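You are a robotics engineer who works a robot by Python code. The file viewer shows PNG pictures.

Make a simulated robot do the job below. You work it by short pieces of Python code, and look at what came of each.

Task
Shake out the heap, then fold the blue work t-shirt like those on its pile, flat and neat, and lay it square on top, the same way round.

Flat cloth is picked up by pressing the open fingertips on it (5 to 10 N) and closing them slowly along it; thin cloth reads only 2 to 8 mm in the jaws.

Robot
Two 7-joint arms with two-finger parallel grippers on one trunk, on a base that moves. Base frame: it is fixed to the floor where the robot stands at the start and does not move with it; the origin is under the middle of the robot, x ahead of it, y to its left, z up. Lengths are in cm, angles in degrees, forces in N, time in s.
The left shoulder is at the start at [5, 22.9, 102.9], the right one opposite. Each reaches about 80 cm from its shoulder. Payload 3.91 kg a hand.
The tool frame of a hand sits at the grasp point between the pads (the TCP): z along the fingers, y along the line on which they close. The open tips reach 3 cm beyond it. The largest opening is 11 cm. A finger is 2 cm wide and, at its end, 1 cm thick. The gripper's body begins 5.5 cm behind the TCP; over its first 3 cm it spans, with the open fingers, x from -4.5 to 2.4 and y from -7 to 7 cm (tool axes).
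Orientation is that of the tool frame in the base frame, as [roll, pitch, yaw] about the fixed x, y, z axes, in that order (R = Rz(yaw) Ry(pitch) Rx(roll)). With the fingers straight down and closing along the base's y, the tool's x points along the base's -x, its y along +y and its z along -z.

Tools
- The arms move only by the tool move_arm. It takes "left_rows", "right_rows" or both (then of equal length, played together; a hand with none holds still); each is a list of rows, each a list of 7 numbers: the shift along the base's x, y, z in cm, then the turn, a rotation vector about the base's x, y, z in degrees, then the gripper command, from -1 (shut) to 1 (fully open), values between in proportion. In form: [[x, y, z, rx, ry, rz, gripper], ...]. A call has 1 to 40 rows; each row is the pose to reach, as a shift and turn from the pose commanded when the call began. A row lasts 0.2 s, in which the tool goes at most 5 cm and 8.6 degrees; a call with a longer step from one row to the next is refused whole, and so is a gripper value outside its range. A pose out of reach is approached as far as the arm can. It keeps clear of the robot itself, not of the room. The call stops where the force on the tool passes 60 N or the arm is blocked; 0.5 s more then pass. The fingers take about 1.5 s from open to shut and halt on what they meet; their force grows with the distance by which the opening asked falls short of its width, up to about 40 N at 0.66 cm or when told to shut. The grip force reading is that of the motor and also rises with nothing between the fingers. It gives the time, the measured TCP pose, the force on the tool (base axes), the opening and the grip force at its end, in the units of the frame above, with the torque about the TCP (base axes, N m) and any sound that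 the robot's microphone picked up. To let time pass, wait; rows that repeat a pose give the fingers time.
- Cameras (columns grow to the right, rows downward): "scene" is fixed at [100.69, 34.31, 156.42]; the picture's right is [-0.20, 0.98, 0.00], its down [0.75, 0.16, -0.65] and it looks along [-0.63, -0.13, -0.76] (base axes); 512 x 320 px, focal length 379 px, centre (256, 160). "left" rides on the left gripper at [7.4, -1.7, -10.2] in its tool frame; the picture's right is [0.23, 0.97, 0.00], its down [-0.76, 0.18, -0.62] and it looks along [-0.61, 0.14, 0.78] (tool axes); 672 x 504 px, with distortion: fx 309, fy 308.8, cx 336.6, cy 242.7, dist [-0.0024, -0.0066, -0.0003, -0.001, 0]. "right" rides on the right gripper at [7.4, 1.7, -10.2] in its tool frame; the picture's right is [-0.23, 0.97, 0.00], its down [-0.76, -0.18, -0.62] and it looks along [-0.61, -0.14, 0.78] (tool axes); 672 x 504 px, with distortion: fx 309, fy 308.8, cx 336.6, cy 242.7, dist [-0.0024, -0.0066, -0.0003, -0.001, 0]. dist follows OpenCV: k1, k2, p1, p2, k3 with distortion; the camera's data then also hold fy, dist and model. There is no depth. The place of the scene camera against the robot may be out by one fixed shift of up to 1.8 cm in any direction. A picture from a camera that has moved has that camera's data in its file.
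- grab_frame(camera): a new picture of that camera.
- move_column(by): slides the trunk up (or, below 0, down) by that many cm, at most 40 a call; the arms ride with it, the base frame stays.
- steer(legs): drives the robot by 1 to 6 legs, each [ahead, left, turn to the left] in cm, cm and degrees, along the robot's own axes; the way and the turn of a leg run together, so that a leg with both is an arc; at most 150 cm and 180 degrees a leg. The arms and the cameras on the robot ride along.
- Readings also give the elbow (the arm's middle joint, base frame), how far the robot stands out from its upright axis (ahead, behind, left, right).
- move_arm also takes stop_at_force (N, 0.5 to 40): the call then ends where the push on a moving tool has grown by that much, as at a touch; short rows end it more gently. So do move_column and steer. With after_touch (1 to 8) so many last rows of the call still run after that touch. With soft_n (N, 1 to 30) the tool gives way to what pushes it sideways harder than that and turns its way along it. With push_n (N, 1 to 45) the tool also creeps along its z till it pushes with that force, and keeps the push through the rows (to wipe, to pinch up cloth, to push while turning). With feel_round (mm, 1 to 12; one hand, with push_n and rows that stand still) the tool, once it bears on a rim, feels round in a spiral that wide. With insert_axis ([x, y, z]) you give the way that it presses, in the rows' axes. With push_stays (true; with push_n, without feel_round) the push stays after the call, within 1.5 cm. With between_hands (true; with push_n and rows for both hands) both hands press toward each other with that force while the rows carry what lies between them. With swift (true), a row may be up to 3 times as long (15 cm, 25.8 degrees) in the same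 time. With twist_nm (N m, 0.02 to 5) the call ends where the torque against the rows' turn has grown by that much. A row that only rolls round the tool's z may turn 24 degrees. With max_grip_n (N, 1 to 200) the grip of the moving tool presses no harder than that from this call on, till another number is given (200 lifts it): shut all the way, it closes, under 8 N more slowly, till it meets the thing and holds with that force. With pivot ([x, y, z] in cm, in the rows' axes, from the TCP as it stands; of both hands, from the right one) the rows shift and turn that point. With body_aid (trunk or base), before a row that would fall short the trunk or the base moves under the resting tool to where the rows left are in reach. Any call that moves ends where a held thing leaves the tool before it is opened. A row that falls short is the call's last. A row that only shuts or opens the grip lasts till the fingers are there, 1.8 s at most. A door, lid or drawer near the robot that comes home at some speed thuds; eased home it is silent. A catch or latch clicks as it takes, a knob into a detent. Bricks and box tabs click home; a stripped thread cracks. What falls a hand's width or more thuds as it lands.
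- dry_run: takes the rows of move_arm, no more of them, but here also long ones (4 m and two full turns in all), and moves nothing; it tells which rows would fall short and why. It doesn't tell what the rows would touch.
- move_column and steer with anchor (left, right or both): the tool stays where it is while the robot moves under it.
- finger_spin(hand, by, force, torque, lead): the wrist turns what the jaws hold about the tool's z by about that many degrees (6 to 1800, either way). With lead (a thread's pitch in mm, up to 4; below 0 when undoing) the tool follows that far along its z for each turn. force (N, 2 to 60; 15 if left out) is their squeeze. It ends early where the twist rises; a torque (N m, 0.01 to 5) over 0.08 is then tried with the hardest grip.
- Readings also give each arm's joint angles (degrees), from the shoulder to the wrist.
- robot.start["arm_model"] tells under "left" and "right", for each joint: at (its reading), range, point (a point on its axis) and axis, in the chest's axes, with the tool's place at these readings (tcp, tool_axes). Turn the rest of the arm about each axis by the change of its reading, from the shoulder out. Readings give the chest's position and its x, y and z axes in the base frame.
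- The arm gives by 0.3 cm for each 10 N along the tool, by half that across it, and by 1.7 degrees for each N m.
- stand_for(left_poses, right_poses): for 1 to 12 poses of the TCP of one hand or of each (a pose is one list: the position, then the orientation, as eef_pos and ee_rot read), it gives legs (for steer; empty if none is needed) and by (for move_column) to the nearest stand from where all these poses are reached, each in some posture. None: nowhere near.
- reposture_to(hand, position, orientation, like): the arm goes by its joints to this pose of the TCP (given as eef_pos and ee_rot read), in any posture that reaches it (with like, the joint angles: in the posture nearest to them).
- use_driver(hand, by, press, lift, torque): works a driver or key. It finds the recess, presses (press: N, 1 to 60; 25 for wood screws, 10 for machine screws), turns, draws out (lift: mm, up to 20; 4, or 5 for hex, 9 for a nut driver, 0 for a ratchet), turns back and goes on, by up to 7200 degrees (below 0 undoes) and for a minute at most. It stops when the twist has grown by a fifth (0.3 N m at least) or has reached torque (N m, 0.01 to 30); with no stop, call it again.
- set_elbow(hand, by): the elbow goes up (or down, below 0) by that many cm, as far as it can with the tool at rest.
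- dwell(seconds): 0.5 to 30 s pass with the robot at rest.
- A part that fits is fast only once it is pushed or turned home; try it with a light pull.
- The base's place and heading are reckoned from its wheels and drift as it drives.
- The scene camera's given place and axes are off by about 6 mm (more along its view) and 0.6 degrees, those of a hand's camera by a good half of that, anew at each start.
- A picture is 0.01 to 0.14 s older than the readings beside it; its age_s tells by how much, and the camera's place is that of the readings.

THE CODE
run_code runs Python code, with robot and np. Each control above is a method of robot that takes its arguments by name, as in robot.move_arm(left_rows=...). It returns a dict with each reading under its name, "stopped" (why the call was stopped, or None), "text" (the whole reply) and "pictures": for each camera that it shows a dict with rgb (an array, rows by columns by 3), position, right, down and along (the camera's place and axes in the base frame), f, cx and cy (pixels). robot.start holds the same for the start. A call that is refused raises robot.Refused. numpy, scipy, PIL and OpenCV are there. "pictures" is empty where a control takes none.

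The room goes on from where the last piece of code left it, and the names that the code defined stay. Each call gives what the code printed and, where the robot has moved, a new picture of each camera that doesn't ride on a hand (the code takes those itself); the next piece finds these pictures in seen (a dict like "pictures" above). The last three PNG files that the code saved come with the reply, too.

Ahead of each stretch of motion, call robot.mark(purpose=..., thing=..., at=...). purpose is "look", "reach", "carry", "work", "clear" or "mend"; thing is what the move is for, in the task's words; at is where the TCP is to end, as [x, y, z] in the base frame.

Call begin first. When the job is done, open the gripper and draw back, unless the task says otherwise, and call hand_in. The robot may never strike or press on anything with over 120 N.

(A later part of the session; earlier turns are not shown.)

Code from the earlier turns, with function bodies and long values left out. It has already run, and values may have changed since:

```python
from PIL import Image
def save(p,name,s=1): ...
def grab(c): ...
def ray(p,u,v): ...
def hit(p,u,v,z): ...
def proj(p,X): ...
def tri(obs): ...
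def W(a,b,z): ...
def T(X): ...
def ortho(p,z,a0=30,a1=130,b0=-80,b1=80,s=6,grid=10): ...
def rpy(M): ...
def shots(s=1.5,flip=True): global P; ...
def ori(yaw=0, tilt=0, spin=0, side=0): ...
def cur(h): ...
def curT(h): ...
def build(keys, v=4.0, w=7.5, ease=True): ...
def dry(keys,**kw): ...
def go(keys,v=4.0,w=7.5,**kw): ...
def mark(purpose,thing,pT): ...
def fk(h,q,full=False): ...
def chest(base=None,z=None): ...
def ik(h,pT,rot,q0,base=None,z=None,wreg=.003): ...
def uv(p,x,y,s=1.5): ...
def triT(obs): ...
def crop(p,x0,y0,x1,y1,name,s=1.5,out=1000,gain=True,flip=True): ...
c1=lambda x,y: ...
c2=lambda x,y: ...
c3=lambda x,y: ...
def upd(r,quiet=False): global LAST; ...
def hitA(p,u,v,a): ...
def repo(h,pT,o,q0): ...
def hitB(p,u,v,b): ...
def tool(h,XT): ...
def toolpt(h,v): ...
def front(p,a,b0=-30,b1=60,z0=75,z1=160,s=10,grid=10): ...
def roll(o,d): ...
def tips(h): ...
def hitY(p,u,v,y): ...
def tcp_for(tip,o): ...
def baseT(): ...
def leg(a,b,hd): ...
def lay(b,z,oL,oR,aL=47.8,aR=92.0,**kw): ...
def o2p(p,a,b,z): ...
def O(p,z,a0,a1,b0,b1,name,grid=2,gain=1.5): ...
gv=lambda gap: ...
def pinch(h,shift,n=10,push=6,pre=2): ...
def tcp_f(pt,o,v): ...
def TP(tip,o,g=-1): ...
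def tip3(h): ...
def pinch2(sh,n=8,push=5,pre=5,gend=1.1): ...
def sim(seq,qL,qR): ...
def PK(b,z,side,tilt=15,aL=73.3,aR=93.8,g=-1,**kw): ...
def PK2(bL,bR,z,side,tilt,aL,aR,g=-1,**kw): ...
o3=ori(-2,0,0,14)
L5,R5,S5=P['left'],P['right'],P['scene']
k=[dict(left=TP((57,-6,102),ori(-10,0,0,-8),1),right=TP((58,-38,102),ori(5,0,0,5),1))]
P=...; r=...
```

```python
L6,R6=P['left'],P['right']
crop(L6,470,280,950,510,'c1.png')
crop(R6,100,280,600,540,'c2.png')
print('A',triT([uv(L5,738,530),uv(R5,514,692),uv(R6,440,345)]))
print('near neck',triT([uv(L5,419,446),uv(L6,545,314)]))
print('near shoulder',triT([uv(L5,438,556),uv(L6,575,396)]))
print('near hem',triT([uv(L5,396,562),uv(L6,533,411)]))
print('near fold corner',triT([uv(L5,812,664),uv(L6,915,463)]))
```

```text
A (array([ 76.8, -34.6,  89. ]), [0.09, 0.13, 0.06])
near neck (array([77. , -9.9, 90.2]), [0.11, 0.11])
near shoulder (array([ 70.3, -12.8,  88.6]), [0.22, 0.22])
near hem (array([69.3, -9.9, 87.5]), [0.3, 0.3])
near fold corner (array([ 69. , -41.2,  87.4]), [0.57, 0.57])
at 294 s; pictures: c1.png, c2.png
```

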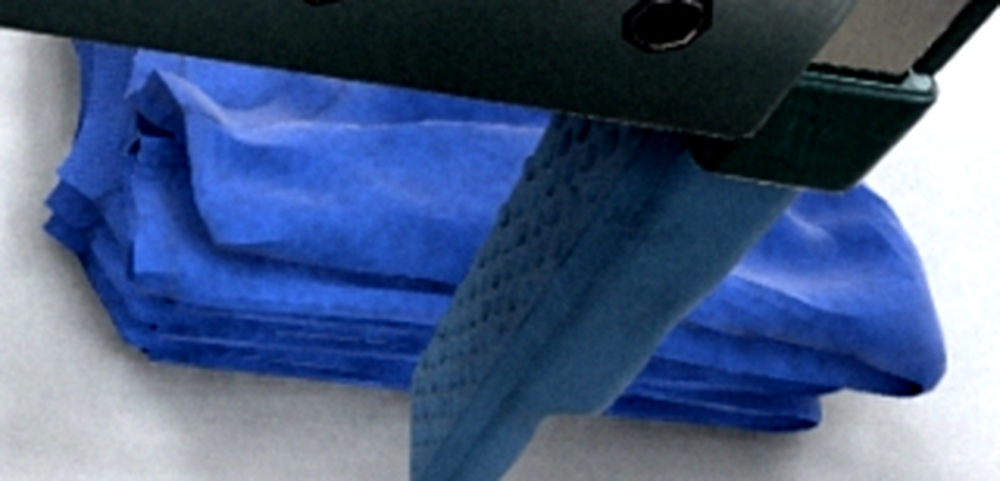

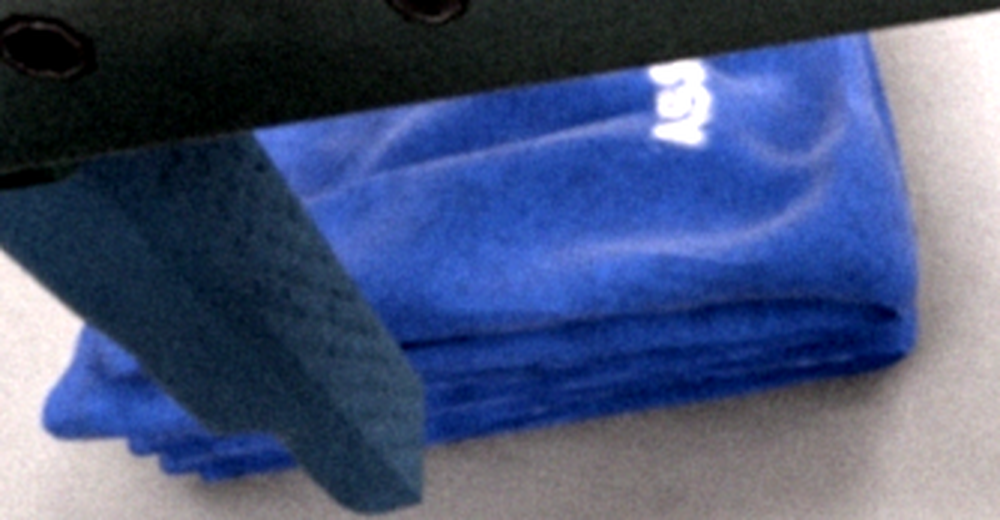

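```python
best=None
for sp in (-115,65):
    o=ori(0,0,sp,0)
    y=T(W(0,0,0)+o.apply([0,1,0]))-T(W(0,0,0))
    k=[dict(left=TP((78.6,-18.2,93),o,gv(9.5)),w=8.4)]
    print(sp,np.round(y,2));dry(k)
```

```text
-115 [ 0.91 -0.42  0.  ]
DRY: left hand would fall short: row 13 (row 13: joint 2 at its end (1 is at the shoulder); short by 2.1 cm and 8.0 degrees; no clear posture reaches the last pose from here; it does with the base 10.0 cm ahead and 0.0 to the left; it does with the tool turned by [-1.0, -15.0, 0.0] degrees about the base axes; with body_aid the robot looks for a place from which the rows are in reach)
65 [-0.91  0.42  0.  ]
DRY: left hand would fall short: row 9 (row 9: joint 2 at its end (1 is at the shoulder); short by 1.9 cm and 5.0 degrees; no clear posture reaches the last pose from here; it does with the base 10.0 cm ahead and 0.0 to the left; it does with the tool turned by [-1.0, -15.0, 0.0] degrees about the base axes; with body_aid the robot looks for a place from which the rows are in reach)
at 294 s; pictures: scene
```

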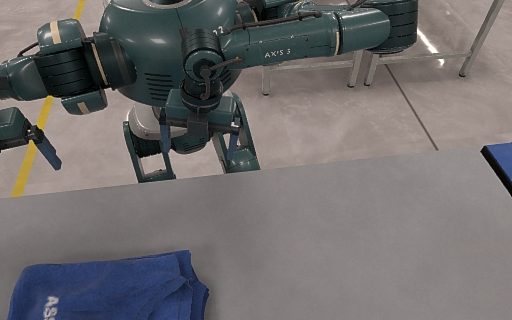

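```python
o=ori(0,0,65,0)
k1=[dict(right=TP((70,-27,98),ori(0,0,35,2),gv(10)),w=8.4),dict(right=TP((78.6,-18.4,91.5),o,gv(9.5)),w=8.4)]
k2=[dict(right=TP((78.6,-18.4,87.0),o,gv(9.5)),v=0.5)]
r=dry(k1+k2+[dict(right=TP((78.4,-15.8,87.0),o,gv(9.5)))])
if 'every row is in reach' in r['text']:
    mark('reach','blue work t-shirt (chest, to smooth it)',(78.6,-18.4,90))
    r=go(k1)
    r=go(k2,stop_at_force=1.2)
    print(tip3('right'))
    P=shots()
```

```text
DRY: every row is in reach
t 296.8 stopped None
  left T [ 57.1  -5.6 105. ] rpy [-171.9, 0.1, -170.6] F [0.0, 0.0, 0.3] gap 11.02 gf 0.1 J [115.0, 15.3, -87.6, 117.2, 117.3, -79.0, 77.0]
  right T [ 78.6 -18.4  94.4] rpy [-179.8, -0.5, -95.3] F [0.2, 0.1, -0.4] gap 9.47 gf 0.0 J [95.2, 48.7, -93.3, 105.9, 93.3, -90.1, 6.3]
  base [30.3 -9.7] 33.9 chest z 111.64
  > right joints allow a turn about the tool's z of: [160.0, -170.0]
t 299.1 stopped None
  left T [ 57.1  -5.6 105. ] rpy [-171.9, 0.1, -170.6] F [0.1, 0.0, 0.3] gap 11.02 gf 0.1 J [114.8, 15.3, -87.8, 117.3, 117.1, -78.9, 77.0]
  right T [ 78.6 -18.4  90. ] rpy [-179.9, 0.1, -95.9] F [0.3, -0.1, 0.3] gap 9.47 gf 0.1 J [90.9, 49.0, -96.2, 106.2, 88.9, -84.4, 7.0]
  base [30.3 -9.7] 33.9 chest z 111.76
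  > right joints allow a turn about the tool's z of: [160.0, -170.0]
[ 78.6 -18.4  87. ]
at 299 s; pictures: scene, l.png, r.png
```

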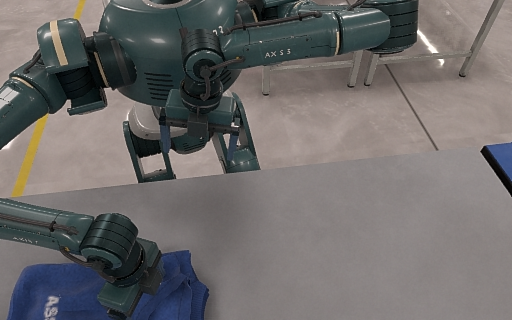

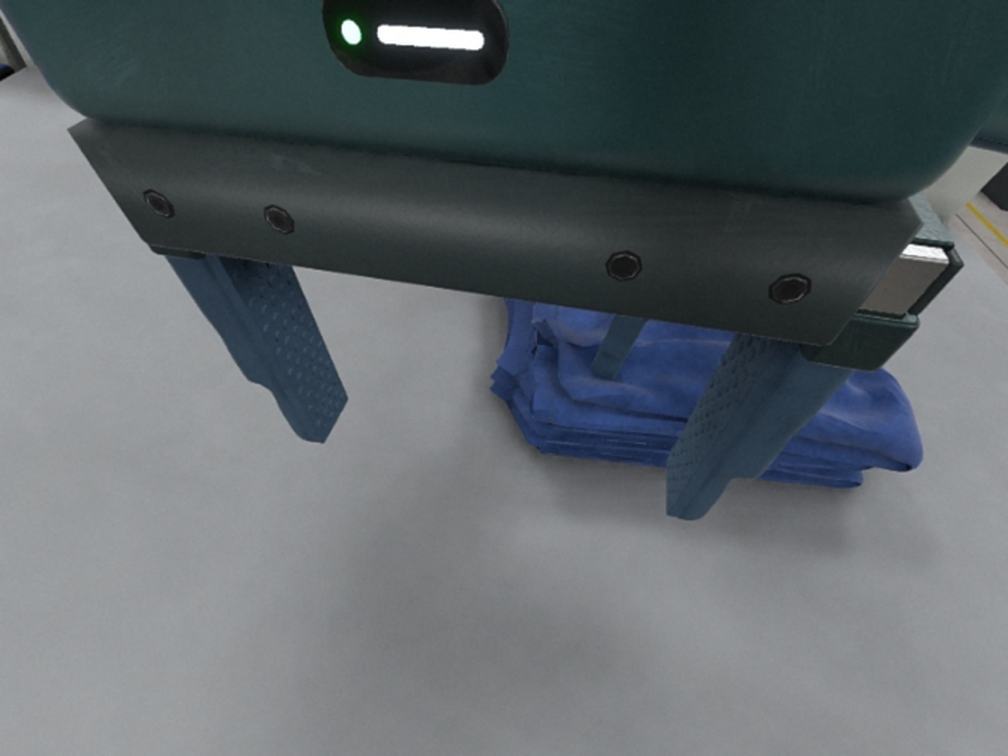

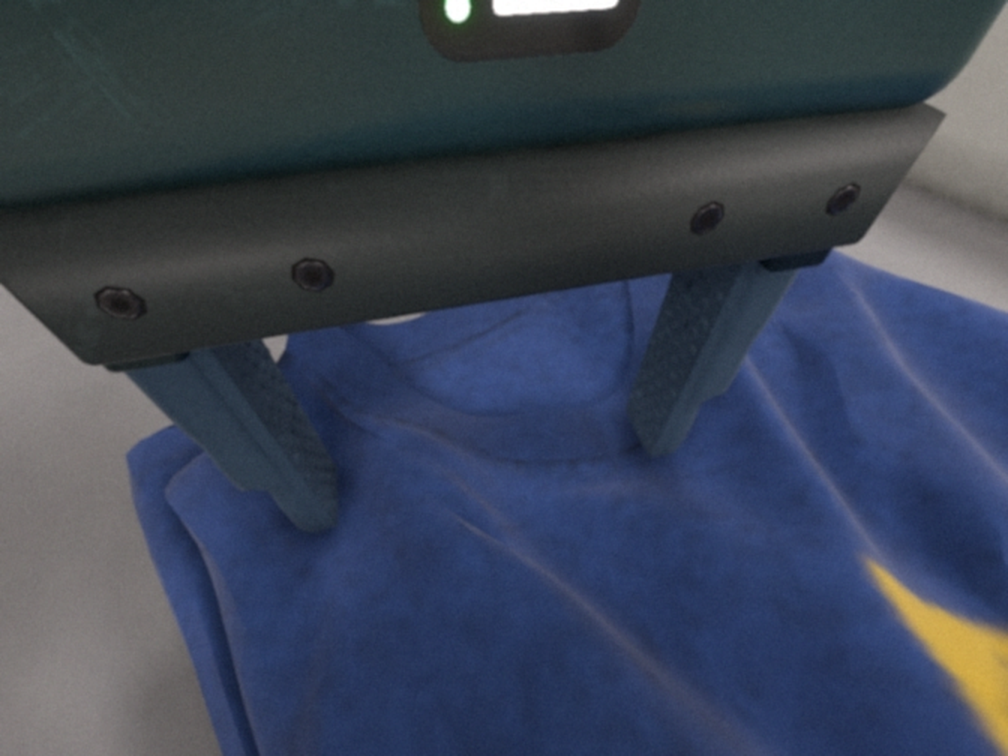

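```python
mark('work','blue work t-shirt (smooth it flat)',(78.5,-16.2,89.7))
k=[dict(right=TP((78.6,-18.1,86.7),o,gv(9.5)),n=1),dict(right=TP((78.5,-16.2,86.7),o,gv(10.3)),n=5)]
r=go(k)
P=shots()
O(P['scene'],87.5,60,100,-50,0,'o.png')
```

```text
t 300.5 stopped None
  left T [ 57.1  -5.6 105. ] rpy [-171.9, 0.1, -170.6] F [-0.1, 0.2, 0.4] gap 11.02 gf 0.0 J [114.8, 15.3, -87.8, 117.3, 117.1, -78.9, 77.0]
  right T [ 78.5 -16.2  89.7] rpy [180.0, 0.0, -95.3] F [0.8, -0.6, 0.5] gap 10.33 gf 0.1 J [90.2, 45.1, -95.8, 104.5, 88.8, -84.5, 8.7]
  base [30.3 -9.7] 33.9 chest z 111.76
  > right joints allow a turn about the tool's z of: [160.0, -180.0]
at 301 s; pictures: scene, l.png, r.png, o.png
```

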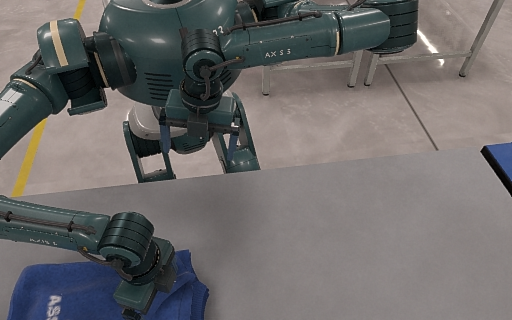

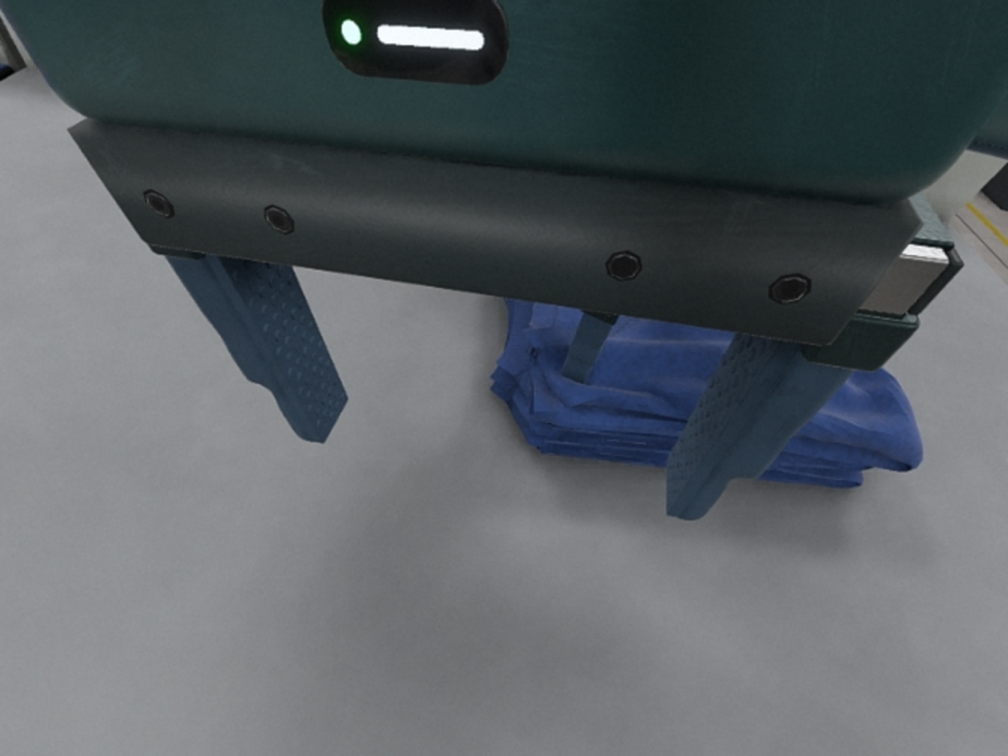

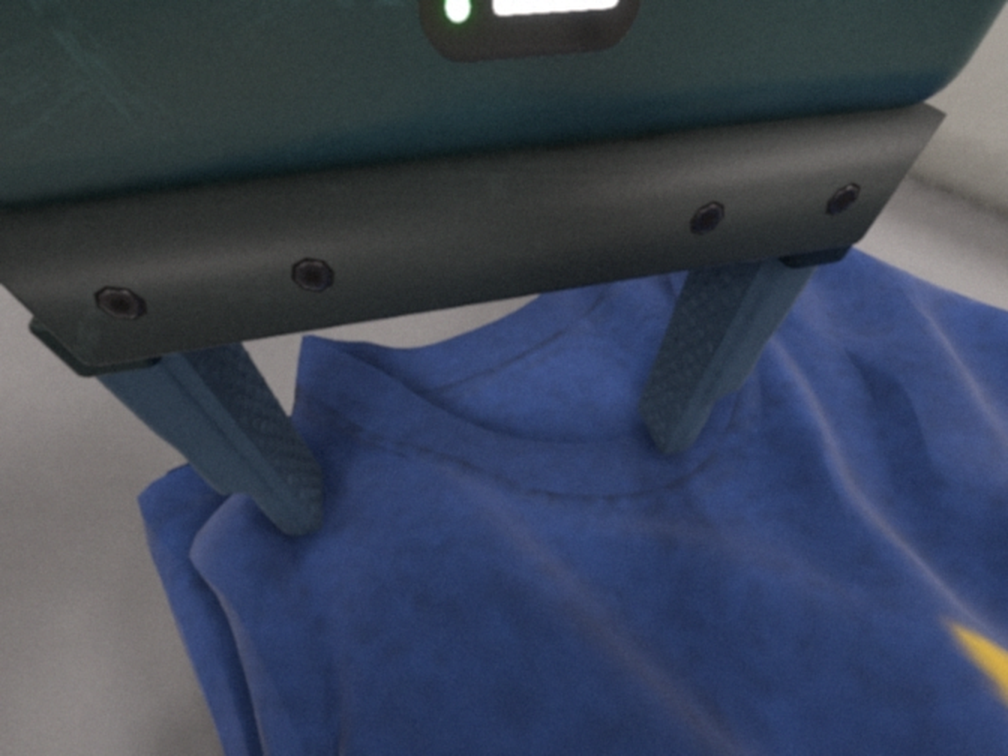

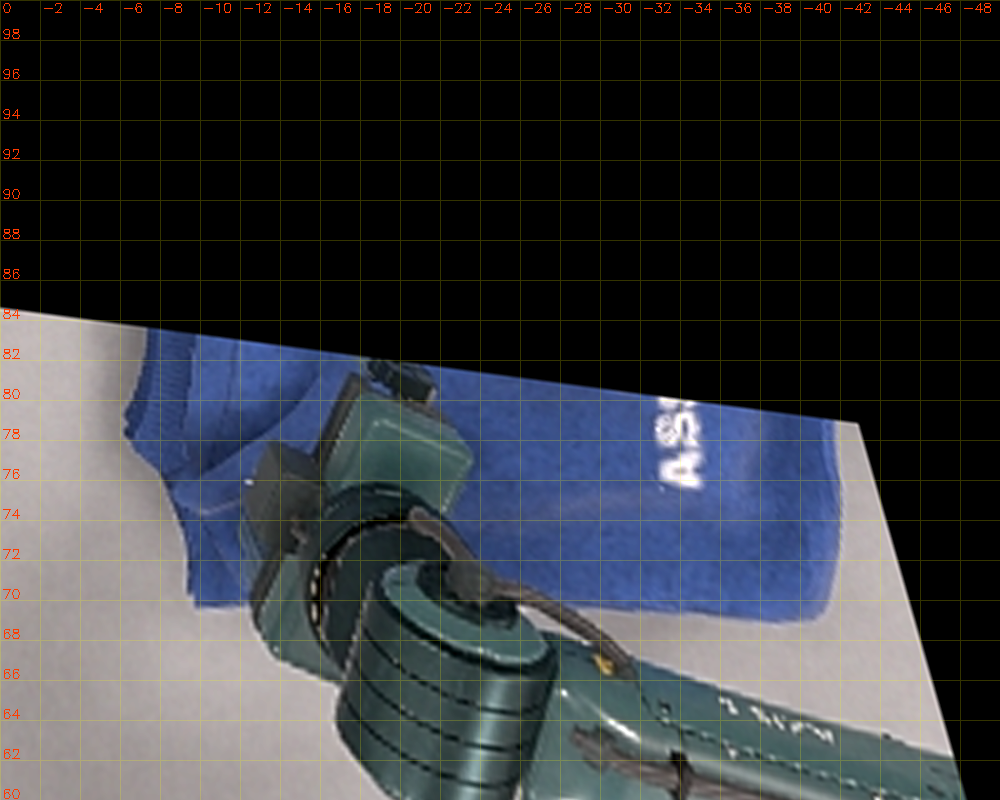

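```python
k=[dict(right=TP((78.5,-16.2,91.5),o,gv(10.3)),v=2),dict(right=TP((72,-34,108),ori(0,-8,50,-12),1))]
r=dry(k)
if 'every row is in reach' in r['text']:
    mark('clear','blue work t-shirt',(72,-34,111))
    r=go(k)
    P=shots()
    O(P['right'],88,62,106,-48,-2,'o.png')
```

```text
DRY: every row is in reach
t 303.0 stopped None
  left T [ 57.1  -5.6 105. ] rpy [-171.9, 0.1, -170.6] F [0.2, 0.3, -0.2] gap 11.02 gf 0.1 J [114.9, 15.3, -87.7, 117.2, 117.2, -79.0, 77.0]
  right T [ 72.4 -33.5 110.9] rpy [-178.5, -14.1, -111.9] F [0.1, 0.1, -0.5] gap 10.94 gf 0.0 J [138.4, 63.2, -115.6, 109.0, 116.3, -115.0, 9.4]
  base [30.3 -9.7] 33.9 chest z 111.71
  > right joints allow a turn about the tool's z of: [170.0, -180.0]
at 303 s; pictures: scene, l.png, r.png, o.png
```

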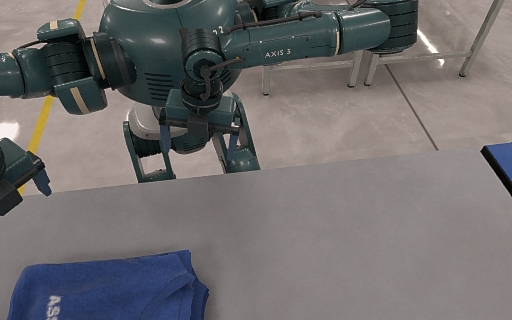

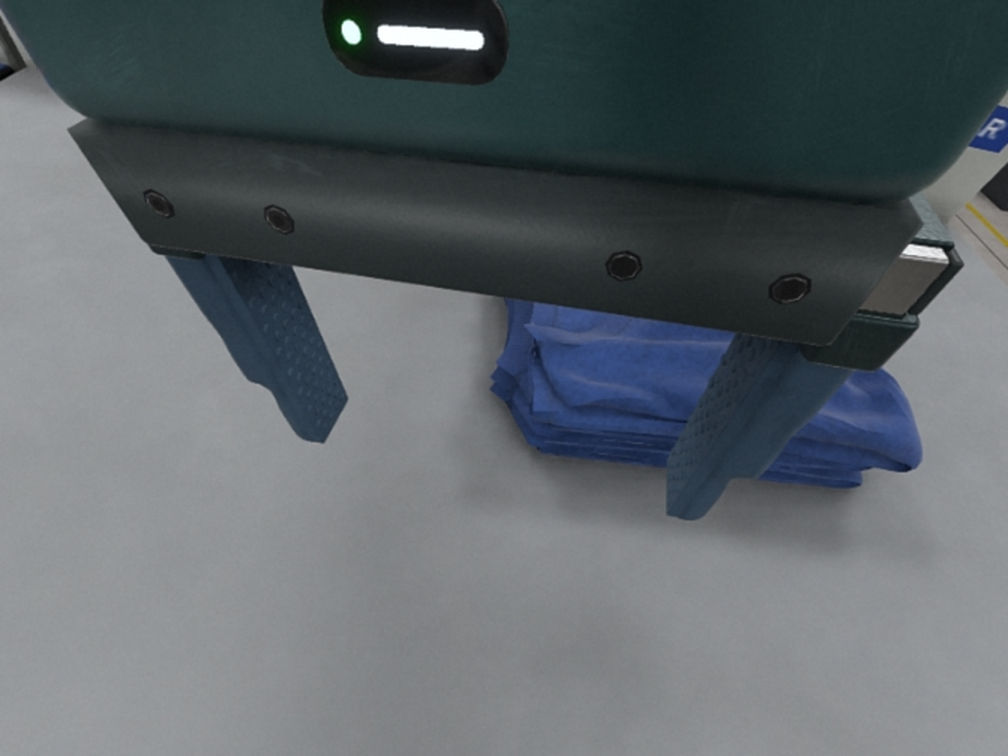

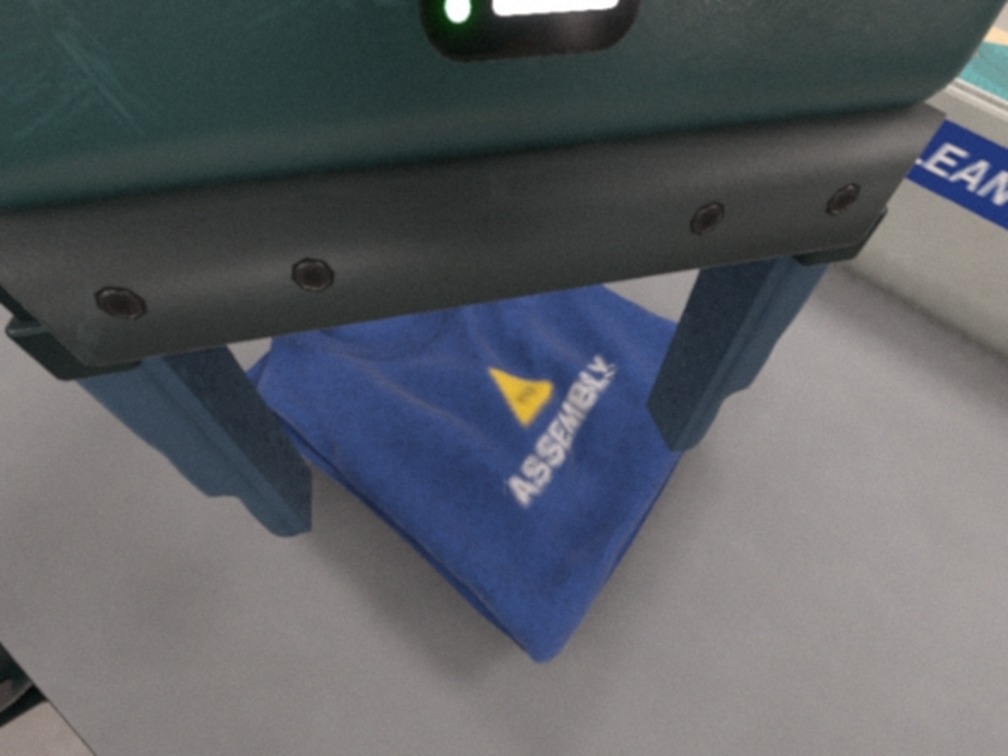

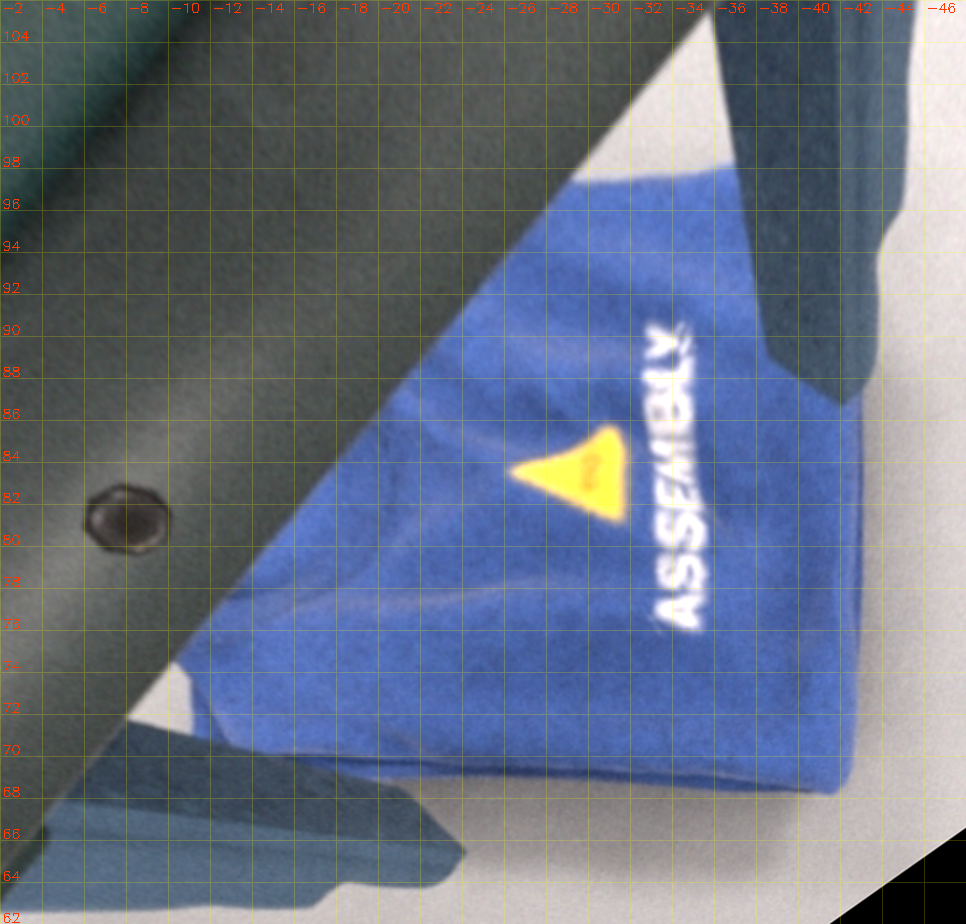

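Request:
hand_in()

```text
Handed in.
```

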